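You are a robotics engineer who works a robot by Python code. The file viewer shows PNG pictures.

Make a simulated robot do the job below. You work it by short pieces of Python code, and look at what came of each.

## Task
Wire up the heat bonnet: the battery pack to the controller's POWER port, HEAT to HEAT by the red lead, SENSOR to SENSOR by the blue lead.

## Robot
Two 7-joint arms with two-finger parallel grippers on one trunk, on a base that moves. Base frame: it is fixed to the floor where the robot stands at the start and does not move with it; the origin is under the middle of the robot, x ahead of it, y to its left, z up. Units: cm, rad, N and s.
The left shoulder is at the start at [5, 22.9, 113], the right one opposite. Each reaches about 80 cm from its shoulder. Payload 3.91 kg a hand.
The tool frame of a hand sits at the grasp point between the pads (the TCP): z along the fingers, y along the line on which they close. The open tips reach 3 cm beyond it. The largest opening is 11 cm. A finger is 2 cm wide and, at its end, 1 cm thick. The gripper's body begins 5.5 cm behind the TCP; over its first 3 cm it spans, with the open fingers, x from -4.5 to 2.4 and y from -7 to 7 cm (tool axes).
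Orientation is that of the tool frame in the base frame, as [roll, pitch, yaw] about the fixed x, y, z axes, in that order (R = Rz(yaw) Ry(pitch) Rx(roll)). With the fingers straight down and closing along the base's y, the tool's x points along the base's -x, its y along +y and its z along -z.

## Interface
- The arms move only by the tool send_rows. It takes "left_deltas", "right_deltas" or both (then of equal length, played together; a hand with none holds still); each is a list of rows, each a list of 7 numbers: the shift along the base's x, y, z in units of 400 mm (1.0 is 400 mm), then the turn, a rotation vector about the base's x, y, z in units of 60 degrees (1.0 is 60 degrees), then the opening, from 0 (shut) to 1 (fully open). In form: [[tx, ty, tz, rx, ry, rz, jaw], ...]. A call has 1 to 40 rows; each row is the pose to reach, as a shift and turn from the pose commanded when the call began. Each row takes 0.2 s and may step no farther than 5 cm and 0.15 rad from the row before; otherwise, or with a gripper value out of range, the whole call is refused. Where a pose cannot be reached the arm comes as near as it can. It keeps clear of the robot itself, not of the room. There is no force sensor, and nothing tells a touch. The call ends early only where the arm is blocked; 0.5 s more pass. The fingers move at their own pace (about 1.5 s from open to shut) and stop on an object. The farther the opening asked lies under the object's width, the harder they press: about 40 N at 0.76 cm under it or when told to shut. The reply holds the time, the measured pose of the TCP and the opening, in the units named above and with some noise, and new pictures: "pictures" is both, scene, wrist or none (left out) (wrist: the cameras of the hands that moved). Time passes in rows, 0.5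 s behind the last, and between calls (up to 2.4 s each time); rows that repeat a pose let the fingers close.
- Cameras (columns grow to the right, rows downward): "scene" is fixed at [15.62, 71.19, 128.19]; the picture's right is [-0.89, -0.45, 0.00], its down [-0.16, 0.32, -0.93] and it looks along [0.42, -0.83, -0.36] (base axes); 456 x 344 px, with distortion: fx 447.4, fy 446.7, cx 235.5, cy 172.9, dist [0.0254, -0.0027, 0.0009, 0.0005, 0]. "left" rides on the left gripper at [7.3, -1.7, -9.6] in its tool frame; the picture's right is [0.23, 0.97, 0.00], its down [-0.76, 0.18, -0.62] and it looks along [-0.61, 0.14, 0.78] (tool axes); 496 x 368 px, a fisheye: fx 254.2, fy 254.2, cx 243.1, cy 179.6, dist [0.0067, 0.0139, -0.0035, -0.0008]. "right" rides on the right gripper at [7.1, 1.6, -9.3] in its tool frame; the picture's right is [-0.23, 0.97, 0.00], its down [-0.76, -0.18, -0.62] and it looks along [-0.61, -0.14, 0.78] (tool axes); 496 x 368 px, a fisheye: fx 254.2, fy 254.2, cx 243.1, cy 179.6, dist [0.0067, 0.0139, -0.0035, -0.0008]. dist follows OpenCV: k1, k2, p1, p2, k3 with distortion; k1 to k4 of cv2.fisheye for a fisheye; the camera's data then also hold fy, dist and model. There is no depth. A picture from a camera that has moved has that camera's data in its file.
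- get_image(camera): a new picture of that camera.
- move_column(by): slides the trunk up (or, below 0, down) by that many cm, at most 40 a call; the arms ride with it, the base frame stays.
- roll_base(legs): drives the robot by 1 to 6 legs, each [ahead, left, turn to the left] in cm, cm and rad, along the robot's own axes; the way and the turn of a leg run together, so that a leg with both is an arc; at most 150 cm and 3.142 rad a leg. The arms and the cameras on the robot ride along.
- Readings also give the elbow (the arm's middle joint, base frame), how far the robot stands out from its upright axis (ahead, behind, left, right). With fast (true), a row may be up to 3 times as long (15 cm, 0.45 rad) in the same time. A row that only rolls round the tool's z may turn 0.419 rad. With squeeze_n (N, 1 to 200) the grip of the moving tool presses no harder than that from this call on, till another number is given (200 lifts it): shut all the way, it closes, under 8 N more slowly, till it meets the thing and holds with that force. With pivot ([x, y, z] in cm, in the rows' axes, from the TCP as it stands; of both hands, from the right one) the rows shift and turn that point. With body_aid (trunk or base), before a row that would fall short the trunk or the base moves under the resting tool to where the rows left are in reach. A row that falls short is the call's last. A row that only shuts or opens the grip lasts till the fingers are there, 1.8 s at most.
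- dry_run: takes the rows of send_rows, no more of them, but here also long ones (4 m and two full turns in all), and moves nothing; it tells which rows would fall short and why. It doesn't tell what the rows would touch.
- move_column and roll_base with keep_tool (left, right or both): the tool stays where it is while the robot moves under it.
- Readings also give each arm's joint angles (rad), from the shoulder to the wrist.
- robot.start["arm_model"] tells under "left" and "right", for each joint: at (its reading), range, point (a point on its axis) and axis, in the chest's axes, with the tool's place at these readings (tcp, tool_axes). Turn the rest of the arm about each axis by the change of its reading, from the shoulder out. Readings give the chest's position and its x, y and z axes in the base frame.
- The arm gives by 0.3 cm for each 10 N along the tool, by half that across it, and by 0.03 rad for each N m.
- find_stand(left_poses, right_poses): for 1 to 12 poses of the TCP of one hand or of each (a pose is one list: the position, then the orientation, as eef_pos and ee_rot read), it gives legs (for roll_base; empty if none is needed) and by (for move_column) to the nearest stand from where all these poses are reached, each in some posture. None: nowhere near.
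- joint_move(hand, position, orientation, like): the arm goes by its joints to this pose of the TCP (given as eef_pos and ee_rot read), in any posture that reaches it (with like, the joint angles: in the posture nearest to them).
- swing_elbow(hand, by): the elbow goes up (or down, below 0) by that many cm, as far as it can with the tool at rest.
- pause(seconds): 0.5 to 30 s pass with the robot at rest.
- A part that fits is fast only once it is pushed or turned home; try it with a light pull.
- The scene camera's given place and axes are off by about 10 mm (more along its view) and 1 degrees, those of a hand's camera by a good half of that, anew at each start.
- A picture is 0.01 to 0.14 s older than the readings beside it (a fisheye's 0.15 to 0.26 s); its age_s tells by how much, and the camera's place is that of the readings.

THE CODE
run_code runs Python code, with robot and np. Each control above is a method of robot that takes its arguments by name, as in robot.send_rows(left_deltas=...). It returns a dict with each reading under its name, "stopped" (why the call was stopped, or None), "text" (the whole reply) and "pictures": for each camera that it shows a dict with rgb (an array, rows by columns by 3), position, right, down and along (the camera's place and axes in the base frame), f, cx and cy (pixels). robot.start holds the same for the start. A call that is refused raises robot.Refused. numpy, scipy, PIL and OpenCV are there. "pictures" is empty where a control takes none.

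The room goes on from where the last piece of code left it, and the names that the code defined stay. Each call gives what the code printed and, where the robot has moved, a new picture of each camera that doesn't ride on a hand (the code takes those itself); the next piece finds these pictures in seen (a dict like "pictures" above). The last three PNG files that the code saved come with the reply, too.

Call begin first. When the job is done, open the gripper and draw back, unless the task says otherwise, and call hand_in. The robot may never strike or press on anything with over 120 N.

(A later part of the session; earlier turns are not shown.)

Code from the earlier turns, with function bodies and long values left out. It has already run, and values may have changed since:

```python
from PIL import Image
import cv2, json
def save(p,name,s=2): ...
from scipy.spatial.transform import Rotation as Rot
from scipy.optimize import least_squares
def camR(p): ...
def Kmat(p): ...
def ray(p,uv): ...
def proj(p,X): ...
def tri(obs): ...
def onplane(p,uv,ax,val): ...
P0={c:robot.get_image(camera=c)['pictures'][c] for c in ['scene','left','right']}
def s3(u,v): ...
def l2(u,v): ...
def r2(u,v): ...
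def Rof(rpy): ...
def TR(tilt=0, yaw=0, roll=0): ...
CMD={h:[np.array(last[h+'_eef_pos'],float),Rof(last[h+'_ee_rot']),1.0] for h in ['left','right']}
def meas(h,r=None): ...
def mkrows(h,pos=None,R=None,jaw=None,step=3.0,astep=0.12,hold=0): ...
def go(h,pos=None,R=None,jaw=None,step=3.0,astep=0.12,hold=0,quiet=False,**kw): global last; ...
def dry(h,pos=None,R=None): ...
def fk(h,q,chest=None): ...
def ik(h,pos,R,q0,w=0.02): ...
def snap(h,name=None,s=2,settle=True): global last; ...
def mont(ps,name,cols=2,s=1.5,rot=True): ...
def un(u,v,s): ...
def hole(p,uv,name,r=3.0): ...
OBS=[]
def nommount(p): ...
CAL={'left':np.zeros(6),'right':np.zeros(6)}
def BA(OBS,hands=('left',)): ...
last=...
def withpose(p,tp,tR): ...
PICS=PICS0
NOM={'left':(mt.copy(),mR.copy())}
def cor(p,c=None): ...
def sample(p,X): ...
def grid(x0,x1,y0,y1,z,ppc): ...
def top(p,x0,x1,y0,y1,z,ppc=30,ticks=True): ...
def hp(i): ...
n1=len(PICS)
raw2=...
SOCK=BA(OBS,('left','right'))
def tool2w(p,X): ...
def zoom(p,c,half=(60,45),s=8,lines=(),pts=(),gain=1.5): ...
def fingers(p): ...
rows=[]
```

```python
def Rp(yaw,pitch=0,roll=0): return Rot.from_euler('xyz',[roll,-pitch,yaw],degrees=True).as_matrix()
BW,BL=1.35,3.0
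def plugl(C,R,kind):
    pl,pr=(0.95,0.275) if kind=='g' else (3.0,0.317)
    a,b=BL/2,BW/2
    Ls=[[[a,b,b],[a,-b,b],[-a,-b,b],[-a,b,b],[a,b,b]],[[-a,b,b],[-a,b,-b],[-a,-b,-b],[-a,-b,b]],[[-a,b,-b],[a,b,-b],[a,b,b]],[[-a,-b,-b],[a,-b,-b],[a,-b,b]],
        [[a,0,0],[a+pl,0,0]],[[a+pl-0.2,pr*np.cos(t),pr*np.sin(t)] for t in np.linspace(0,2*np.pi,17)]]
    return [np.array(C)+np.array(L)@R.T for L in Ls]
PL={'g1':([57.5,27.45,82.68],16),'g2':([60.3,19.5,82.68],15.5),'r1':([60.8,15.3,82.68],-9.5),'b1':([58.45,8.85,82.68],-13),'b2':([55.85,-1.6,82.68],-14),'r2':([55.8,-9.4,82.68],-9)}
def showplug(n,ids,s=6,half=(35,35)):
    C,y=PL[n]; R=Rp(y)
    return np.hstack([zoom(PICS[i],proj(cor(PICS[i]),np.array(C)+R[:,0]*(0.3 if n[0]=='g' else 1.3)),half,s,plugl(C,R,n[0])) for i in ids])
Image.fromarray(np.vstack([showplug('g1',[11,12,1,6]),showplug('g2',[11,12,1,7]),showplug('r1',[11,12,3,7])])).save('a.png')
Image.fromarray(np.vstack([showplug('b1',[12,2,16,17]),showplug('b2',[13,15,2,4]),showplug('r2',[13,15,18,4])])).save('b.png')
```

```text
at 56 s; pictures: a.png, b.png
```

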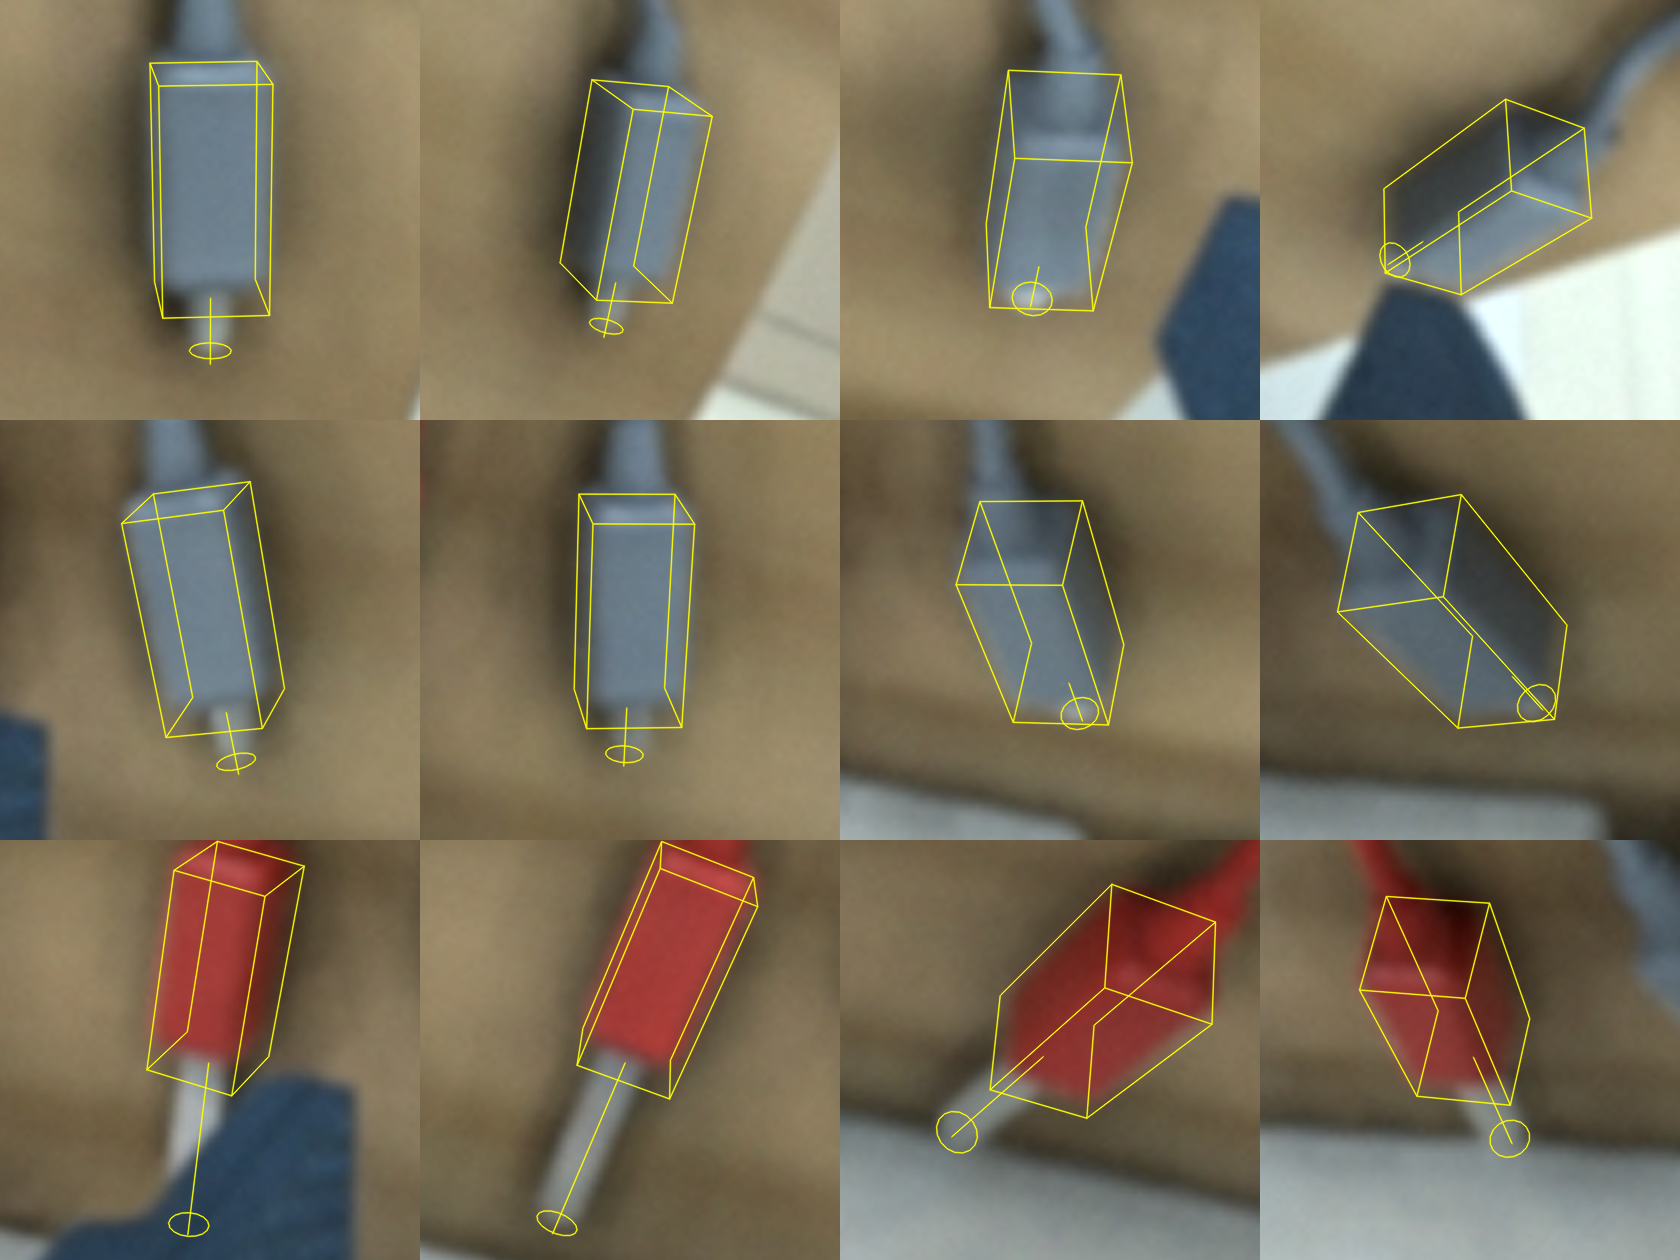

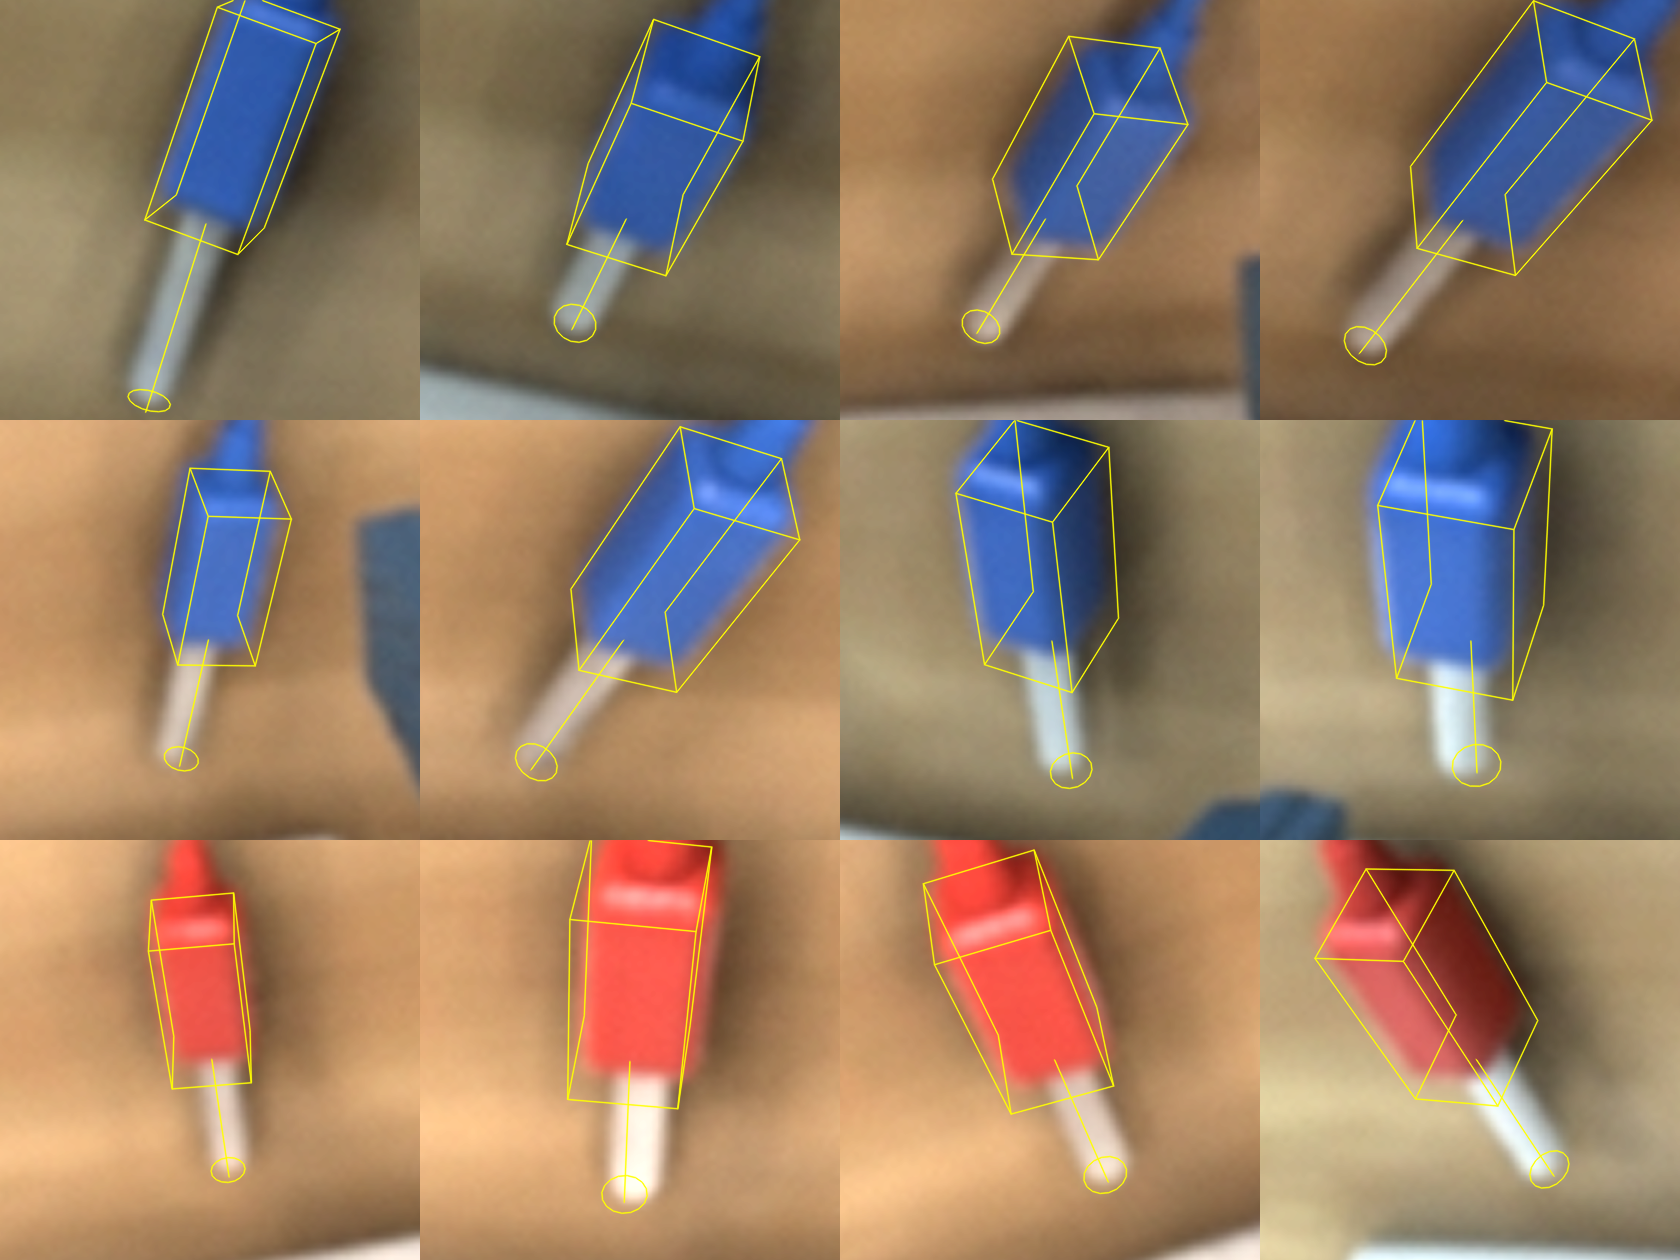

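```python
def rerr(Ra,Rb): return Rot.from_matrix(Ra@Rb.T).as_rotvec()
def servo(h,pos,R,jaw=None,tol=0.05,n=3,step=2.0,verbose=True,**kw):
    global last
    pos=np.array(pos,float)
    go(h,pos,R,jaw,step=step,hold=1,quiet=True,**kw)
    for i in range(n+1):
        p,Rm=meas(h); e=pos-p; er=rerr(R,Rm)
        if verbose: print(' servo',i,'err',-e,np.degrees(-er),'w',last[h+'_gripper_width'])
        if (np.abs(e).max()<tol and np.abs(er).max()<0.005) or i==n: break
        go(h,CMD[h][0]+e,Rot.from_rotvec(er).as_matrix()@CMD[h][1],hold=1,quiet=True)
def grasp_pose(n,tilt=20,back=0.35,up=0.0):
    C,y=PL[n]; R=TR(tilt,y); G=np.array(C)-back*Rp(y)[:,0]
    return G-2.86*R[:,2]+[0,0,up],R
go('right',[48,-10,98],TR(20))
pos,R=grasp_pose('g1')
go('left',pos+[0,0,6],R,jaw=0.28)
servo('left',pos+[0,0,2],R)
p=snap('left')
C,y=PL['g1']
Image.fromarray(zoom(p,proj(cor(p),C),(90,70),6,plugl(C,Rp(y),'g')+fingers(p))).save('a.png')
```

```text
right t 57.2 at [47.76 -9.9  98.14] err [-0.24  0.1   0.14] rot err [ 0.14  -0.225  0.2  ] w 10.98 stopped None
left t 58.4 at [56.44 27.33 91.38] err [0.217 0.246 0.012] rot err [-0.065  0.343  0.088] w 3.03 stopped None
 servo 0 err [0.147 0.246 0.142] [0.034 0.193 0.051] w 3.03
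 servo 1 err [-0.053 -0.144  0.012] [ 0.228 -0.288  0.071] w 3.03
 servo 2 err [-0.013 -0.034 -0.038] [-0.529 -0.03   0.004] w 3.03
 servo 3 err [0.077 0.076 0.002] [0.002 0.303 0.108] w 3.03
pic 21 left
at 62 s; pictures: scene, a.png
```

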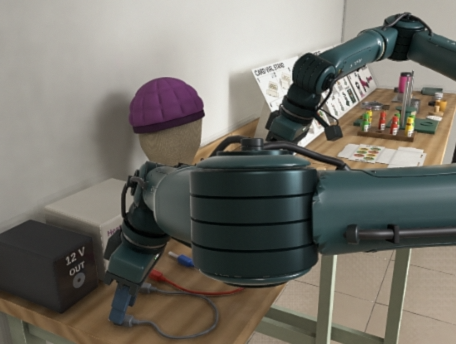

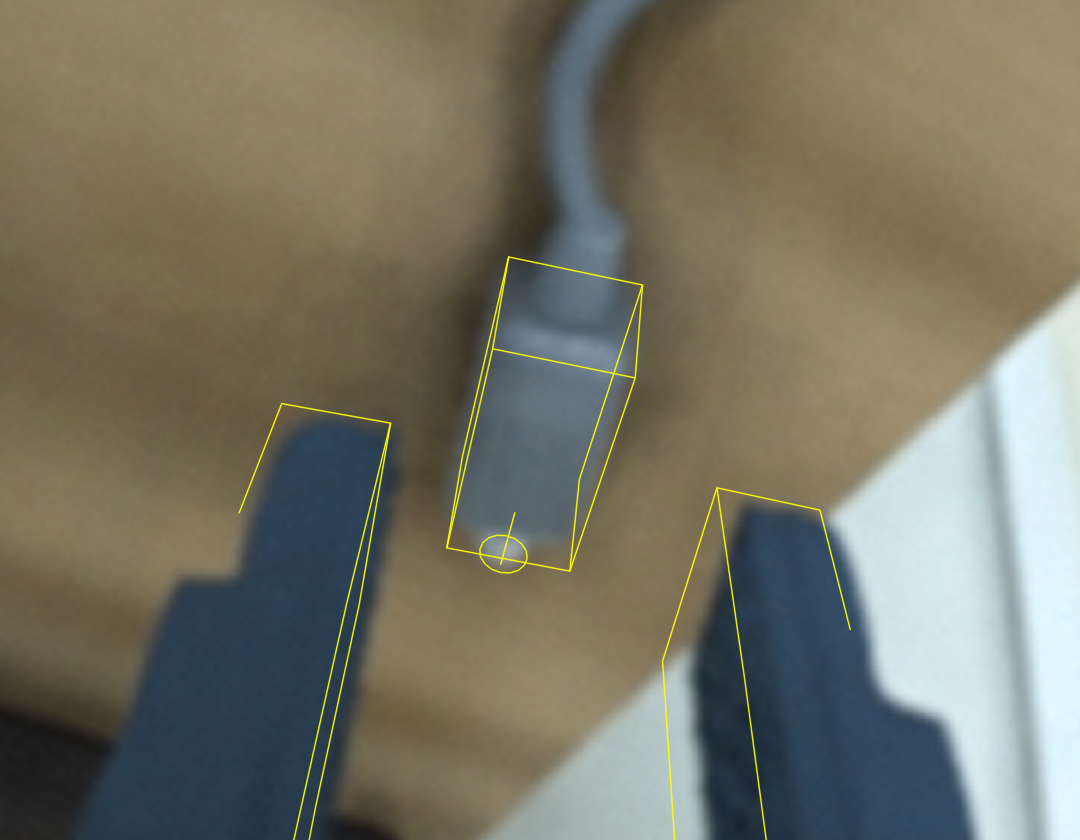

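```python
def m15(i,u,v): return (cor(PICS[i]),un(u,v,1.5))
# front views of the faces, rectified
def face(p,x0,y0,yaw,w,z0,z1,ppc=25):
    t=Rp(yaw)[:,1]; s=w/2-(np.arange(int(w*ppc))+.5)/ppc; zs=z1-(np.arange(int((z1-z0)*ppc))+.5)/ppc
    Sg,Z=np.meshgrid(s,zs); X=np.stack([x0+Sg*t[0],y0+Sg*t[1],Z],-1)
    im=np.clip(sample(p,X)*1.6,0,255).astype(np.uint8)
    for z in range(int(z0),int(z1)+1):
        cv2.putText(im,str(z),(0,int((z1-z)*ppc)+4),0,0.35,(255,255,0),1)
        for k in range(-int(w/2),int(w/2)+1): cv2.circle(im,(int((w/2-k)*ppc),int((z1-z)*ppc)),1,(255,255,0),-1)
    return im
Image.fromarray(np.vstack([np.hstack([face(PICS[9],66.2,12.07,-4.1,22,81,97),face(PICS[9],67.5,25.9,0,14,81,97)]),np.hstack([face(PICS[19],63.5,-8.3,0,22,81,97),face(PICS[4],67.5,25.9,0,14,81,97)])])).save('a.png')
# scene camera calibration from sockets
sp=dict(P0['scene']); sp['hand']='scene'
sobs={n:hole(sp,un(*uv,3),n,2.0) for n,uv in dict(bat=(237,841),pow=(354,771),cheat=(419,730),csens=(477,694),bsens=(595,636),bheat=(650,595)).items()}
sobs2=[(np.array(PL[n][0]),un(*uv,3)) for n,uv in dict(g1=(370,961),g2=(425,864),r1=(464,823),b1=(555,782),b2=(673,716),r2=(725,671)).items()]
def f(c):
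    q=cor(sp,c); return np.r_[np.ravel([proj(q,SOCK[n])-uv for n,uv in sobs.items()])/0.3,np.ravel([proj(q,X)-uv for X,uv in sobs2])/1.0,c[:3]/1.5,c[3:]/0.02]
s=least_squares(f,np.zeros(6)); CAL['scene']=s.x; print(s.x[:3],np.degrees(s.x[3:]),s.fun)
q=cor(sp)
for uv in [(612,340),(605,400),(505,233)]:
    for y in (-8.3,-14): print(uv,y,onplane(q,un(*uv,3),1,y))
```

```text
[-0.695  0.557  2.454] [1.093 0.115 0.356] [-0.028  0.173  0.259  0.08  -0.001  0.093  0.972 -0.138  0.784 -0.162 -0.546  0.133 -0.474  0.176 -0.683 -0.237 -1.063  0.128 -0.277 -0.514 -0.973  0.083
 -1.317 -0.376 -0.463  0.372  1.636  0.954  0.101  0.311]
(612, 340) -8.3 [ 63.52   -8.3   106.605]
(612, 340) -14 [ 66.909 -14.    105.13 ]
(605, 400) -8.3 [ 64.234  -8.3   102.281]
(605, 400) -14 [ 67.675 -14.    100.49 ]
(505, 233) -8.3 [ 71.85   -8.3   113.338]
(505, 233) -14 [ 75.848 -14.    112.355]
at 62 s; pictures: a.png
```

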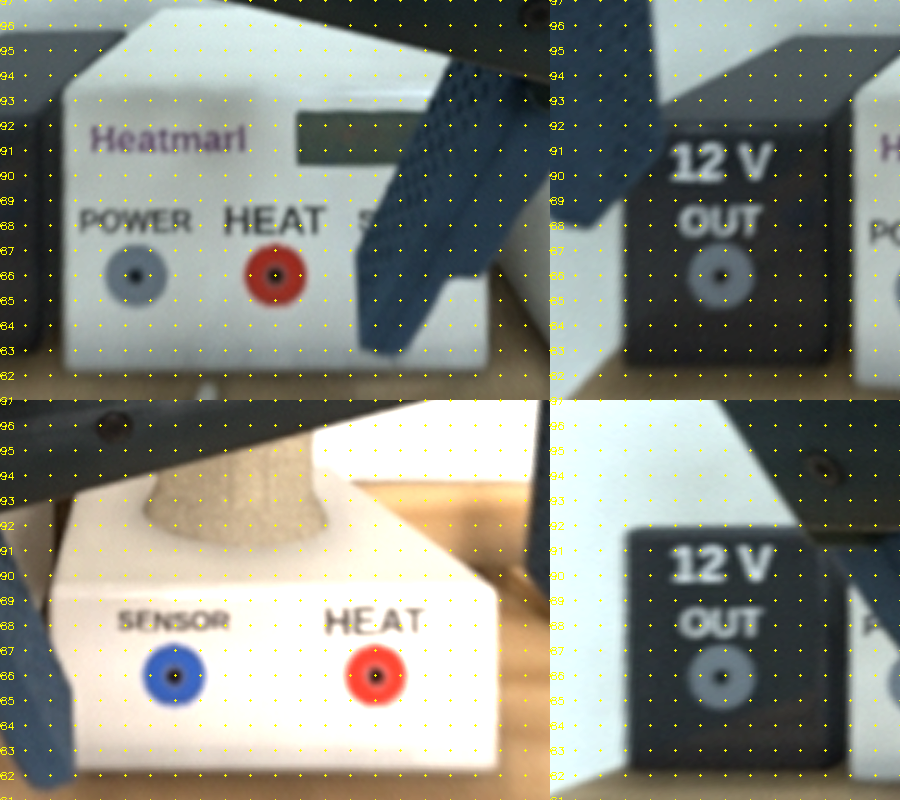

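```python
def grasp_pose(n,tilt=10,back=0.35,up=0.0,side=-0.2):
    C,y=PL[n]; R=TR(tilt,y); G=np.array(C)-back*Rp(y)[:,0]
    tipz=82.32+np.sin(np.radians(tilt))
    d=3-(G[2]-tipz)/np.cos(np.radians(tilt))
    return G-d*R[:,2]+[0,0,up]+side*R[:,1],R
pos,R=grasp_pose('g1')
servo('left',pos+[0,0,1.5],R,n=1)
servo('left',pos,R,n=2,tol=0.08,step=0.8)
p=snap('left')
a=zoom(p,proj(cor(p),C),(60,60),6,plugl(C,Rp(y),'g')+fingers(p))
Image.fromarray(a).save('a.png')
```

```text
servo 0 err [-0.25  -0.047 -0.028] [-0.181  0.099 -0.063] w 3.03
 servo 1 err [ 0.36   0.193 -0.098] [-0.165  0.044 -0.063] w 3.03
 servo 0 err [ 0.16  -0.037  0.012] [-0.063 -0.106  0.061] w 3.03
 servo 1 err [-0.04  -0.047  0.042] [-0.063 -0.106  0.061] w 3.03
pic 22 left
at 65 s; pictures: scene, a.png
```

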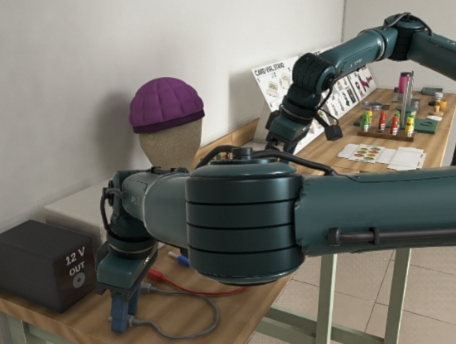

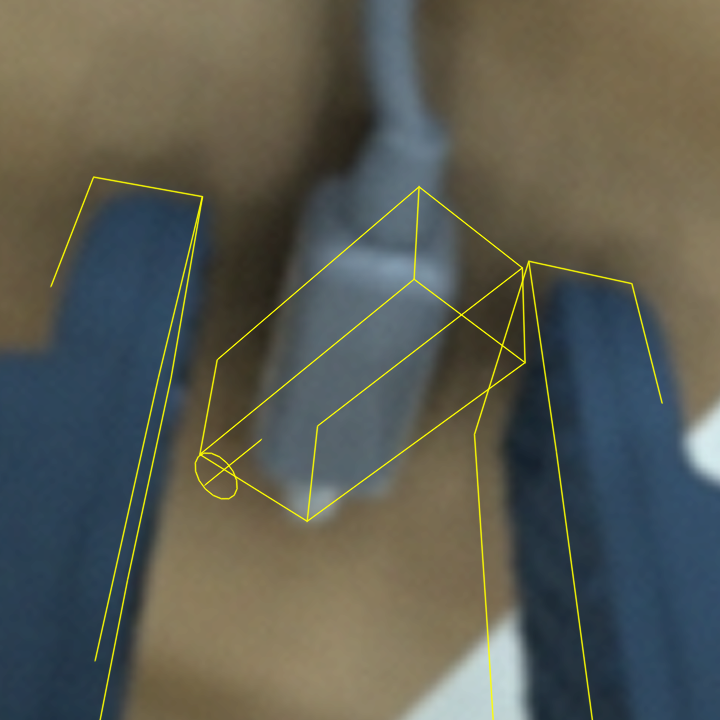

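```python
HELD={}
def held_lines(p,h):
    Ct,Rt,kind=HELD[h]; 
    tp,tR=(p['tp'],p['tR']) if p['hand']==h else meas(h)
    return plugl(tp+tR@Ct,tR@Rt,kind)
def close_on(h,n):
    global last
    go(h,jaw=0.17,hold=2); go(h,jaw=0.0,hold=4)
    tp,tR=meas(h); C,yw=PL[n]
    Ct=tR.T@(np.array(C)-tp); print('plug in tool',Ct)
    Ct[1]=0.15
    # heading follows the pads, pitch stays level
    ax=np.cross(tR[:,1],[0,0,1]); ax/=np.linalg.norm(ax)
    Rw=np.array([ax,tR[:,1],np.cross(ax,tR[:,1])]).T
    HELD[h]=[Ct,tR.T@Rw,n[0]]
close_on('left','g1')
p=snap('left'); c=proj(cor(p),tool2w(p,HELD['left'][0]))
a=zoom(p,c,(50,50),7,held_lines(p,'left'))
go('left',CMD['left'][0]+[0,0,3.4],step=1.0)
p=snap('left')
b=zoom(p,c,(50,50),7,held_lines(p,'left'))
Image.fromarray(np.hstack([a,b])).save('a.png')
```

```text
left t 65.7 at [56.72 26.99 85.51] err [ 0.131 -0.073  0.074] rot err [-0.126 -0.211  0.122] w 1.84 stopped None
left t 67.1 at [56.72 26.99 85.51] err [ 0.131 -0.073  0.074] rot err [-0.126 -0.211  0.122] w 1.25 stopped None
plug in tool [-0.368  0.231  2.939]
pic 23 left
left t 68.8 at [56.71 27.12 88.97] err [0.121 0.057 0.134] rot err [-0.126 -0.211  0.122] w 1.25 stopped None
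pic 24 left
at 69 s; pictures: scene, a.png
```

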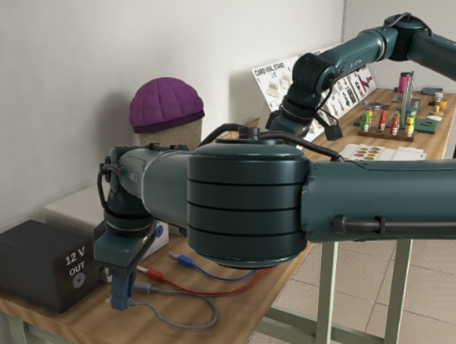

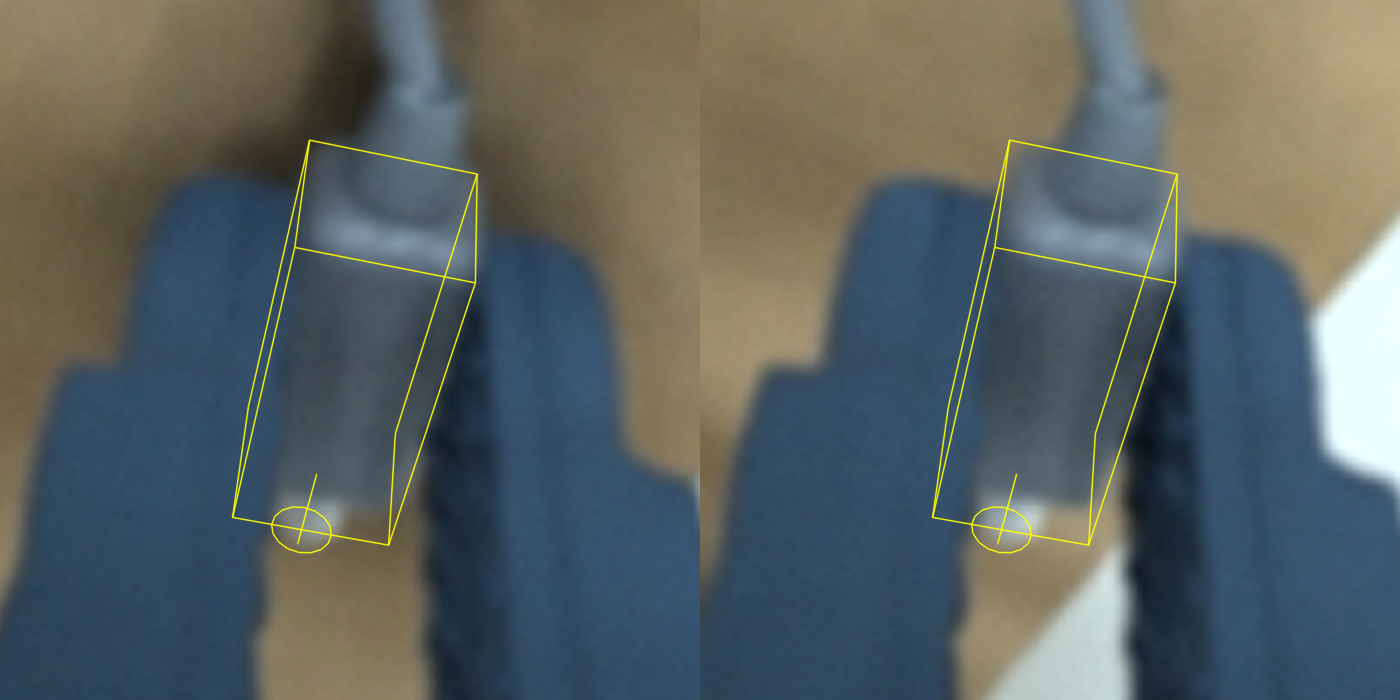

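```python
HELD['left'][0]+=np.array([0.06,0.05,0.0])
SYAW=dict(bat=0.3,pow=-4.1,cheat=-4.1,csens=-4.1,bsens=0.3,bheat=0.3)
def tipoff(kind): return 2.45 if kind=='g' else 4.47
def ins_pose(h,s,gap,dy=0,dz=0):
    Ct,Rt,kind=HELD[h]; Rw=Rp(SYAW[s]); R=Rw@Rt.T
    Cw=SOCK[s]-Rw[:,0]*(gap+tipoff(kind))+Rw[:,1]*dy+[0,0,dz]
    return Cw-R@Ct,R
def tipstate(h,s):
    Ct,Rt,kind=HELD[h]; tp,tR=meas(h); Rw=Rp(SYAW[s])
    tip=tp+tR@(Ct+Rt[:,0]*tipoff(kind)); ax=Rw.T@tR@Rt[:,0]
    return Rw.T@(tip-SOCK[s]),np.degrees(ax[1:])
def sockl(s):
    Rw=Rp(SYAW[s]); t=np.linspace(0,2*np.pi,25)
    return [SOCK[s]+np.stack([0*t,r*np.cos(t),r*np.sin(t)],1)@Rw.T for r in (0.3,1.25)]
def look(h,s,others=('scene',),name='a.png',show=True):
    p=snap(h); ims=[]
    L=(held_lines(p,h)[4:]+sockl(s)) if show else []
    ims.append(zoom(p,proj(cor(p),SOCK[s]-Rp(SYAW[s])[:,0]*1.0),(45,45),7,L,gain=1.8))
    for o in others:
        q=snap(o,settle=False); k=(21,15) if o=='scene' else (35,9)
        ims.append(zoom(q,proj(cor(q),SOCK[s]-Rp(SYAW[s])[:,0]*1.0),(k[0],k[0]),k[1],L,gain=1.8 if o!='right' else 1.2))
    Image.fromarray(np.hstack(ims)).save(name); print('tip rel socket',*tipstate(h,s))
pos,R=ins_pose('left','bat',2.5); go('left',pos,R,step=1.5,astep=0.08)
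pos,R=ins_pose('left','bat',0.8); servo('left',pos,R,step=1.0)
look('left','bat')
```

```text
left t 70.5 at [61.59 25.43 88.91] err [ 0.04  -0.231  0.076] rot err [0.203 0.001 0.171] w 1.25 stopped None
 servo 0 err [-0.02  -0.15   0.066] [0.203 0.002 0.286] w 1.25
 servo 1 err [ 0.2   -0.01  -0.094] [ 0.259 -0.171 -0.287] w 1.25
 servo 2 err [-0.26   0.12   0.076] [-0.711  0.112 -0.277] w 1.25
 servo 3 err [0.16  0.03  0.016] [ 0.204 -0.17   0.286] w 1.25
pic 25 left
pic 26 scene
tip rel socket [-0.648  0.035  0.01 ] [0.286 0.057]
at 74 s; pictures: scene, a.png
```

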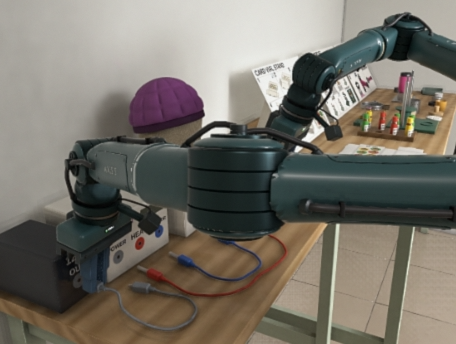

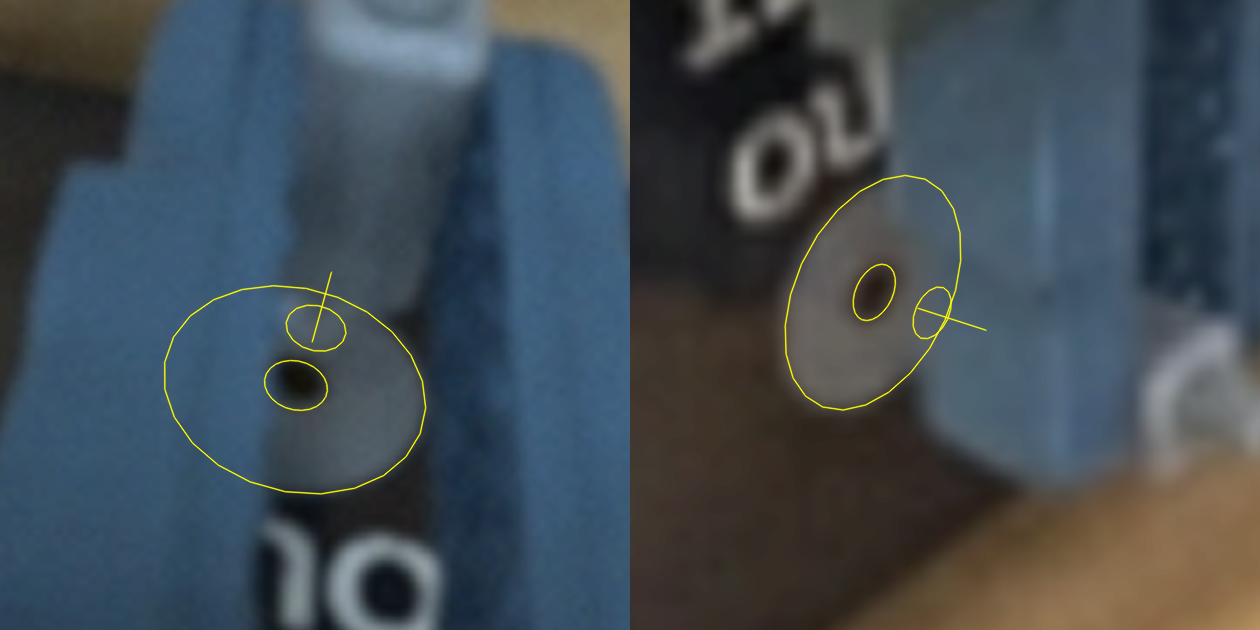

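```python
SREF=snap('scene',settle=False)
def gray(p): return np.asarray(p['rgb']).astype(np.float32).mean(2)
def shift(p,roi,ref=None):
    ref=ref or SREF; x0,y0,x1,y1=roi
    a=cv2.GaussianBlur(gray(ref),(0,0),0.8)[y0:y1,x0:x1].copy(); b=cv2.GaussianBlur(gray(p),(0,0),0.8)
    W=np.array([[1,0,x0],[0,1,y0]],np.float32)
    try: cc,W=cv2.findTransformECC(a,b,W,cv2.MOTION_TRANSLATION,(3,60,1e-5),None,1)
    except Exception as e: return None
    return np.round(W[:,2]-[x0,y0],2),round(cc,3)
ROI=dict(bat=(5,210,45,240),ctl=(38,190,62,216),bon=(128,72,175,135))
def cmdgap(h,s):
    Ct,Rt,kind=HELD[h]; tp,tR=CMD[h][:2]
    return Rp(SYAW[s]).T@(tp+tR@(Ct+Rt[:,0]*tipoff(kind))-SOCK[s])
def adv(h,s,dx,gain=0.5,dy=0,dz=0,roi=None,hold=1):
    Rw=Rp(SYAW[s]); e,a=tipstate(h,s)
    d=np.array([dx,gain*(dy-e[1]),gain*(dz-e[2])])
    go(h,CMD[h][0]+Rw@d,step=0.25,hold=hold,quiet=True)
    e,a=tipstate(h,s); out=''
    if roi: out=shift(robot.get_image(camera='scene')['pictures']['scene'],ROI[roi])
    print('cmd',cmdgap(h,s),'tip',e,'lag %.2f'%(cmdgap(h,s)[0]-e[0]),'ang',a,'w',last[h+'_gripper_width'],out)
print(cmdgap('left','bat'))
for i in range(2): adv('left','bat',0.22,roi='bat')
look('left','bat',(),name='a.png')
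for i in range(2): adv('left','bat',0.2,roi='bat')
look('left','bat',(),name='b.png')
```

```text
pic 27 scene
[-0.723  0.068 -0.05 ]
cmd [-0.503  0.051 -0.055] tip [-0.478  0.021 -0.04 ] lag -0.02 ang [0.276 0.057] w 1.25 (array([0.01, 0.  ]), 1.0)
cmd [-0.283  0.04  -0.035] tip [-0.219 -0.09  -0.06 ] lag -0.06 ang [0.276 0.057] w 1.25 (array([-0., -0.]), 1.0)
pic 28 left
tip rel socket [-0.234 -0.107 -0.063] [0.286 0.172]
cmd [-0.083  0.093 -0.003] tip [-0.138  0.049 -0.01 ] lag 0.06 ang [0.276 0.057] w 1.25 (array([-0., -0.]), 1.0)
cmd [0.117 0.069 0.002] tip [ 0.182  0.171 -0.03 ] lag -0.06 ang [0.286 0.057] w 1.25 (array([-0.01,  0.01]), 1.0)
pic 29 left
tip rel socket [ 0.152  0.111 -0.1  ] [0.286 0.057]
at 77 s; pictures: scene, a.png, b.png
```

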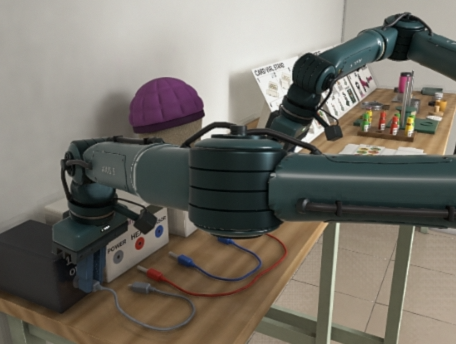

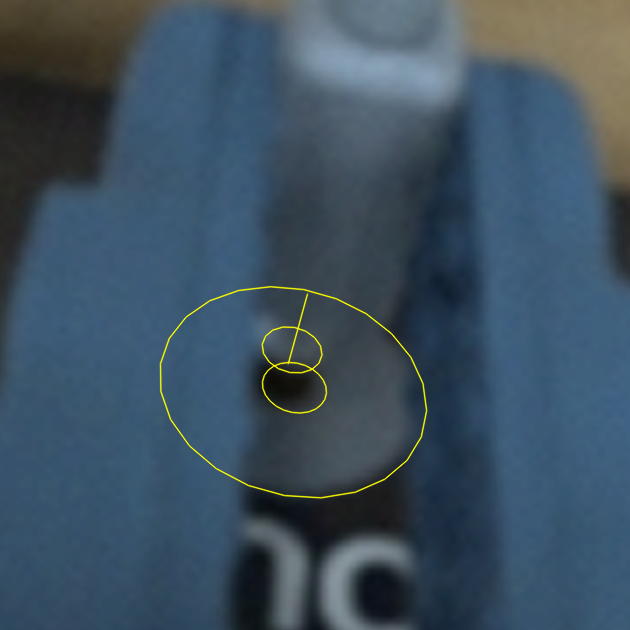

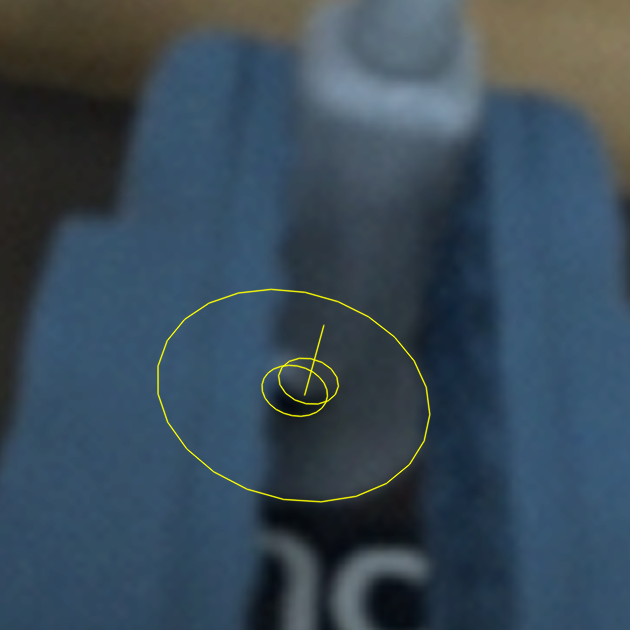

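```python
adv('left','bat',0.1,gain=0.6,roi='bat')
for i in range(2): adv('left','bat',0.2,gain=0.3,roi='bat')
look('left','bat',(),name='a.png')
for i in range(2): adv('left','bat',0.2,gain=0.2,roi='bat')
look('left','bat',(),name='b.png')
```

```text
cmd [0.217 0.002 0.062] tip [ 0.067  0.042 -0.023] lag 0.15 ang [0.286 0.172] w 1.25 (array([-0.02,  0.  ]), 1.0)
cmd [ 0.417 -0.01   0.069] tip [ 0.371  0.08  -0.013] lag 0.05 ang [ 0.238 -0.172] w 1.25 (array([ 0.06, -0.02]), 1.0)
cmd [ 0.617 -0.034  0.073] tip [ 0.365  0.1   -0.019] lag 0.25 ang [ 0.238 -0.286] w 1.25 (array([ 0.03, -0.02]), 1.0)
pic 30 left
tip rel socket [ 0.365  0.09  -0.019] [ 0.238 -0.286]
cmd [ 0.817 -0.052  0.077] tip [ 0.598  0.025 -0.007] lag 0.22 ang [ 0.151 -0.229] w 1.25 (array([ 0.  , -0.02]), 1.0)
cmd [ 1.017 -0.058  0.078] tip [ 0.655  0.022 -0.072] lag 0.36 ang [ 0.171 -0.687] w 1.25 (array([ 0.01, -0.01]), 1.0)
pic 31 left
tip rel socket [ 0.655  0.018 -0.072] [ 0.191 -0.687]
at 81 s; pictures: scene, a.png, b.png
```

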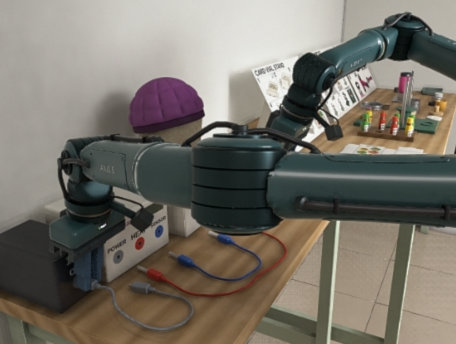

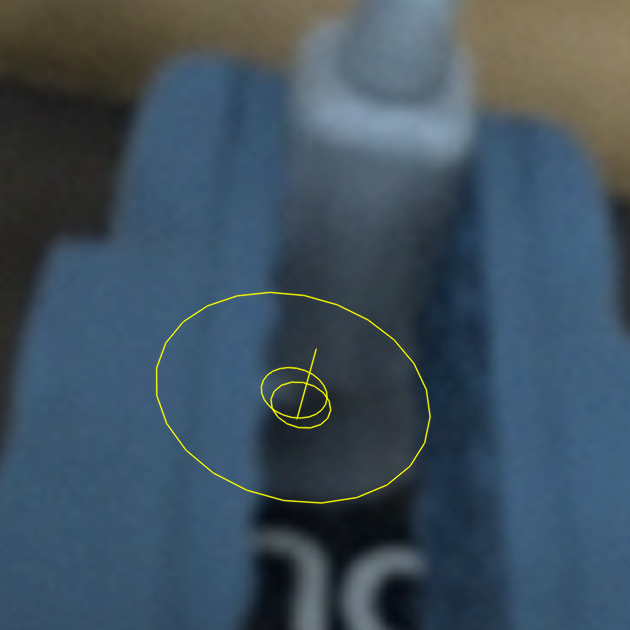

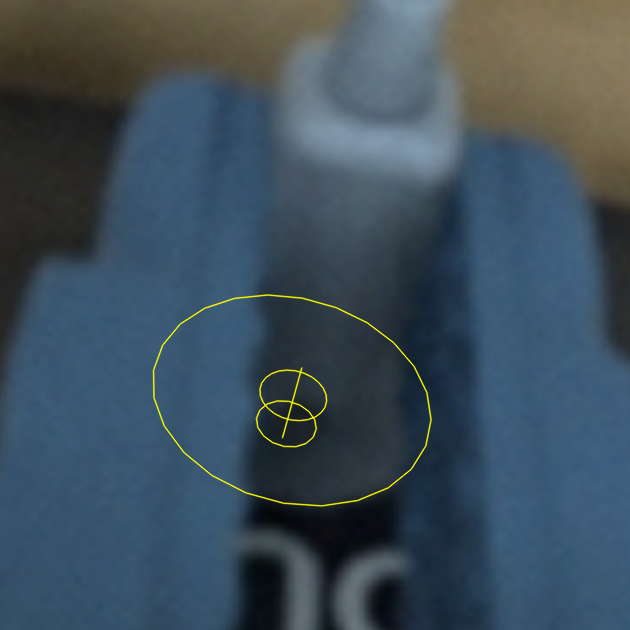

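```python
for i in range(3): adv('left','bat',0.18,gain=0.0,roi='bat')
look('left','bat',(),name='a.png')
c=proj(cor(PICS[24]),tool2w(PICS[24],HELD['left'][0]))
Image.fromarray(np.hstack([zoom(PICS[i],c+[0,8],(40,60),6,gain=2) for i in (25,31,-1)])).save('b.png')
for i in (28,29,30,31,-1): print(i,shift(PICS[i],(int(c[0])-14,int(c[1])-32,int(c[0])+16,int(c[1])-10),PICS[25]))
```

```text
cmd [ 1.197 -0.058  0.078] tip [0.709 0.118 0.052] lag 0.49 ang [ 0.363 -0.802] w 1.25 (array([ 0.01, -0.03]), 1.0)
cmd [ 1.377 -0.058  0.078] tip [ 0.904 -0.046 -0.032] lag 0.47 ang [ 0.228 -0.687] w 1.25 (array([ 0.01, -0.01]), 1.0)
cmd [ 1.557 -0.058  0.078] tip [ 1.165  0.022 -0.062] lag 0.39 ang [ 0.228 -0.687] w 1.25 (array([ 0.02, -0.02]), 1.0)
pic 32 left
tip rel socket [ 1.165  0.022 -0.062] [ 0.228 -0.687]
28 (array([ 0.07, -0.05]), 0.992)
29 (array([ 0.05, -0.06]), 0.99)
30 (array([ 0.03, -0.02]), 0.975)
31 (array([0.08, 0.02]), 0.964)
-1 (array([0.05, 0.04]), 0.928)
at 83 s; pictures: scene, a.png, b.png
```

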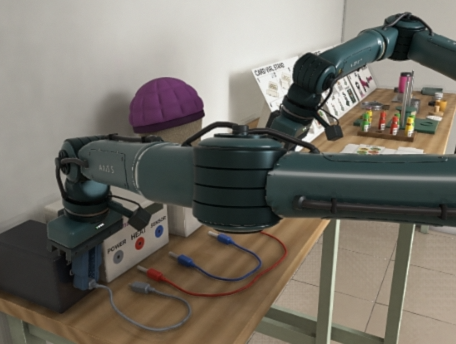

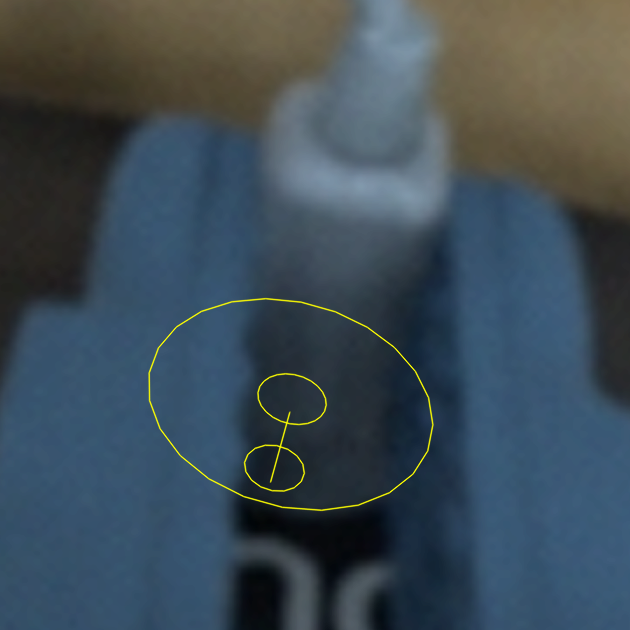

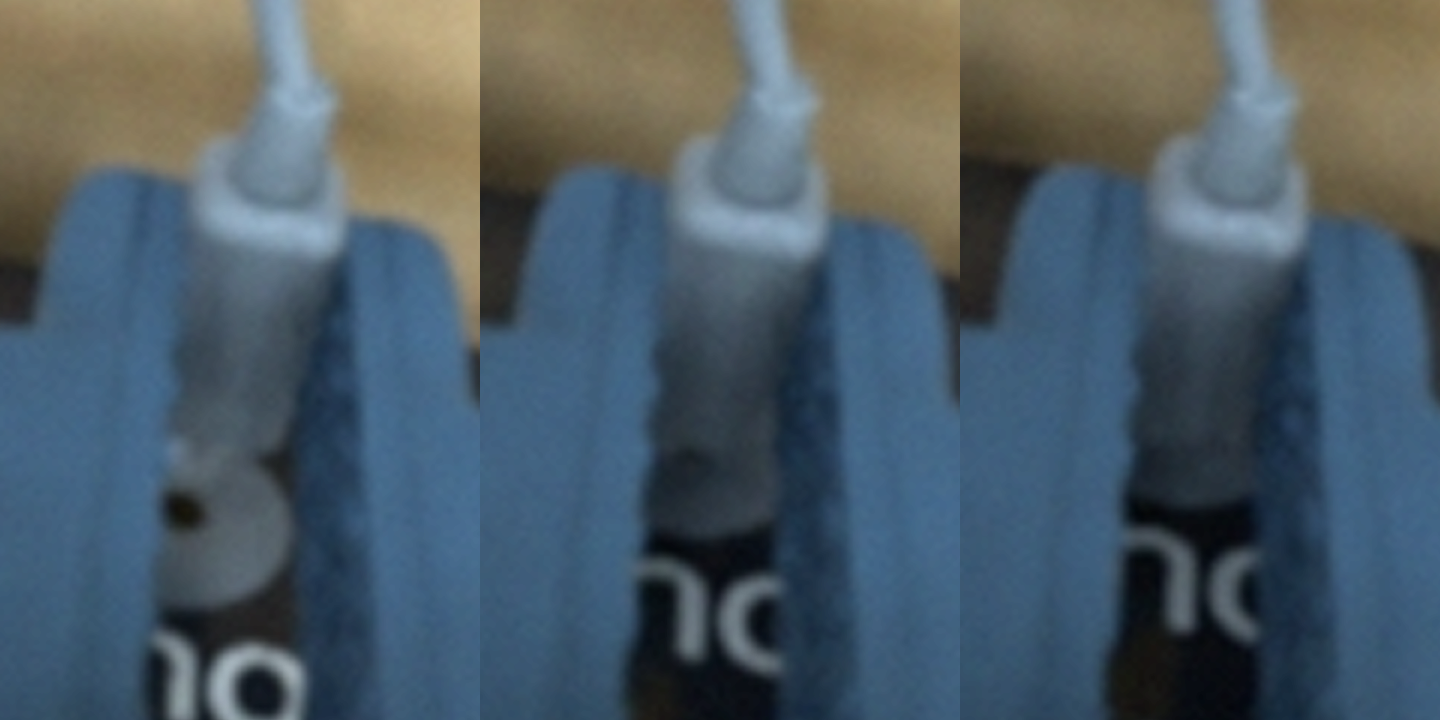

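```python
for i in range(2):
    adv('left','bat',0.15,gain=0.0,roi='bat'); p=snap('left')
    print(shift(p,(int(c[0])-30,int(c[1])+32,int(c[0])-5,int(c[1])+60),PICS[32]))
Image.fromarray(np.hstack([zoom(PICS[i],c+[0,8],(40,60),6,gain=2) for i in (32,-2,-1)])).save('b.png')
```

```text
cmd [ 1.707 -0.058  0.078] tip [ 1.17   0.026 -0.068] lag 0.54 ang [ 0.144 -0.974] w 1.25 (array([-0.03, -0.  ]), 1.0)
pic 33 left
(array([ 0.02, -0.12]), 0.999)
cmd [ 1.857 -0.058  0.078] tip [ 1.185  0.026 -0.064] lag 0.67 ang [ 0.144 -1.088] w 1.25 (array([-0.05, -0.01]), 1.0)
pic 34 left
(array([ 0.05, -0.15]), 0.999)
at 85 s; pictures: scene, b.png
```

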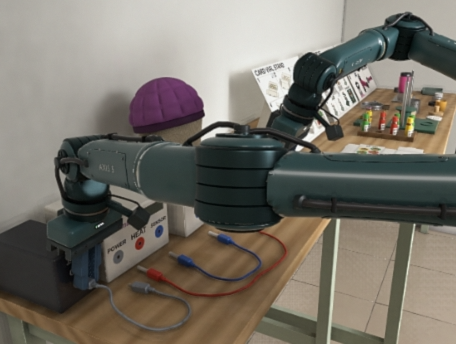

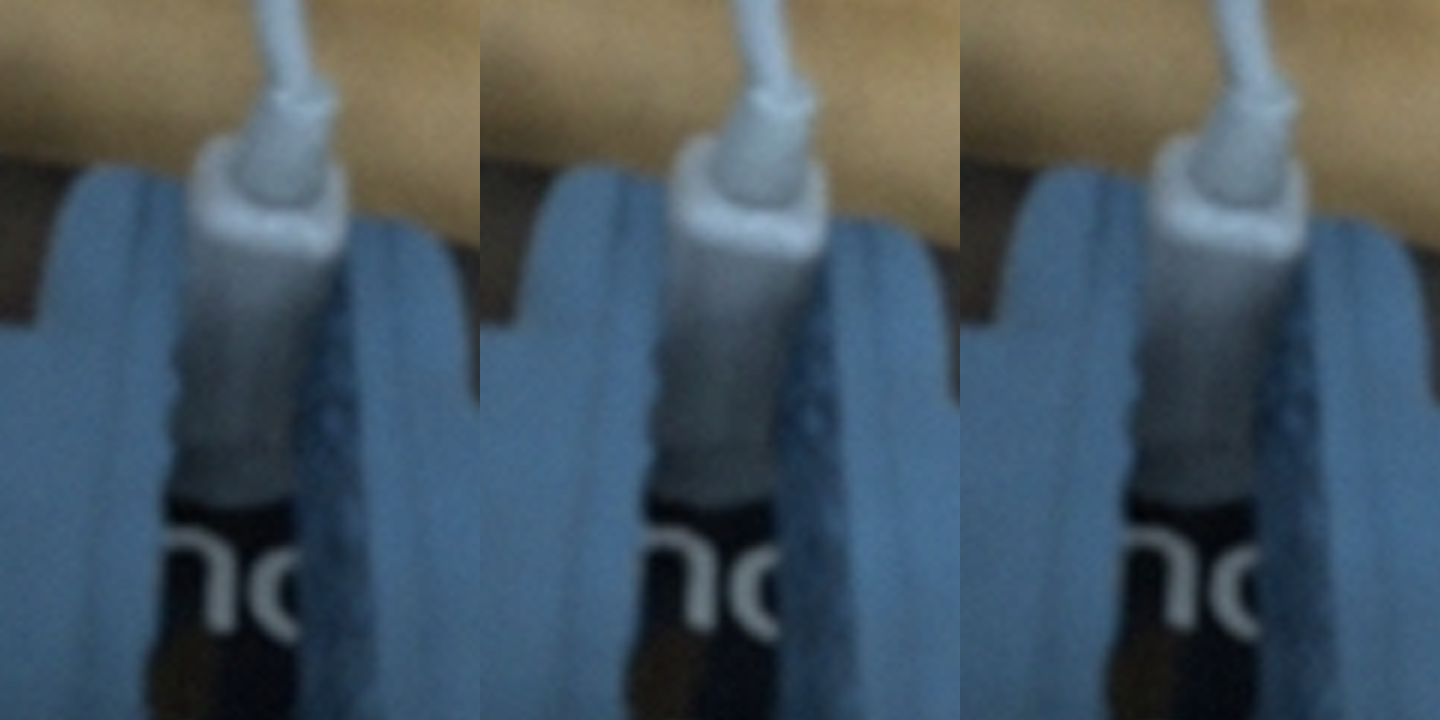

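```python
def tl(p,ref): return shift(p,(int(c[0])-30,int(c[1])+32,int(c[0])-5,int(c[1])+60),PICS[ref])
adv('left','bat',-0.65,gain=0.5,roi='bat'); print(tl(snap('left'),32))
adv('left','bat',-0.22,gain=0.0,roi='bat'); print(tl(snap('left'),32))
adv('left','bat',0.6,gain=0.0,roi='bat'); print(tl(snap('left'),32))
adv('left','bat',-0.33,gain=0.0,roi='bat'); print(tl(snap('left'),32))
```

```text
cmd [ 1.207 -0.069  0.11 ] tip [ 1.186  0.029 -0.056] lag 0.02 ang [ 0.296 -0.057] w 1.25 (array([-0.06, -0.02]), 1.0)
pic 35 left
(array([0.01, 0.08]), 0.999)
cmd [ 0.987 -0.069  0.11 ] tip [ 1.177  0.029 -0.053] lag -0.19 ang [0.373 0.172] w 1.25 (array([-0.04, -0.01]), 1.0)
pic 36 left
(array([0.  , 0.16]), 0.998)
cmd [ 1.587 -0.069  0.11 ] tip [ 1.174  0.039 -0.061] lag 0.41 ang [ 0.326 -0.687] w 1.25 (array([ 0.02, -0.02]), 1.0)
pic 37 left
(array([-0.03, -0.08]), 1.0)
cmd [ 1.257 -0.069  0.11 ] tip [ 1.18   0.013 -0.053] lag 0.08 ang [ 0.181 -0.172] w 1.25 (array([-0.04, -0.03]), 1.0)
pic 38 left
(array([0.02, 0.03]), 0.999)
at 90 s; pictures: scene
```

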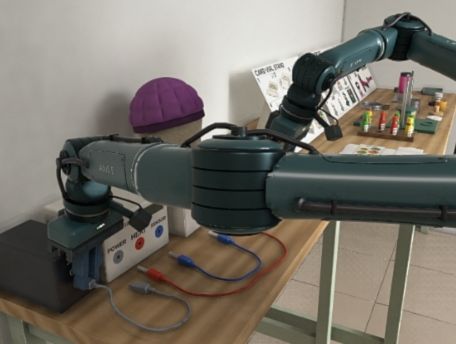

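```python
def release(h):
    go(h,jaw=0.26,hold=2)
    go(h,CMD[h][0]+[-0.6,0,2.5],step=1.0,quiet=True)
    go(h,CMD[h][0]+[-2.5,0,2.0],step=1.5)
release('left')
p=snap('left'); i1=len(PICS)-1
go('left',[61,21,92],TR(0,5),jaw=0.5); p=snap('left'); i2=len(PICS)-1
mont([PICS[i1],PICS[i2]],'a.png')
Image.fromarray(top(p,52,69,10,31,82.7,45)).save('b.png')
```

```text
left t 90.8 at [65.21 25.57 88.94] err [-0.102 -0.014 -0.006] rot err [ 0.01   0.118 -0.099] w 2.87 stopped None
left t 92.9 at [62.35 25.53 93.29] err [ 0.138 -0.054 -0.156] rot err [0.011 0.004 0.016] w 2.87 stopped None
pic 39 left
left t 94.3 at [61.05 20.82 92.02] err [ 0.05 -0.18  0.02] rot err [ 0.115 -0.278 -0.21 ] w 5.49 stopped None
pic 40 left
at 95 s; pictures: scene, a.png, b.png
```

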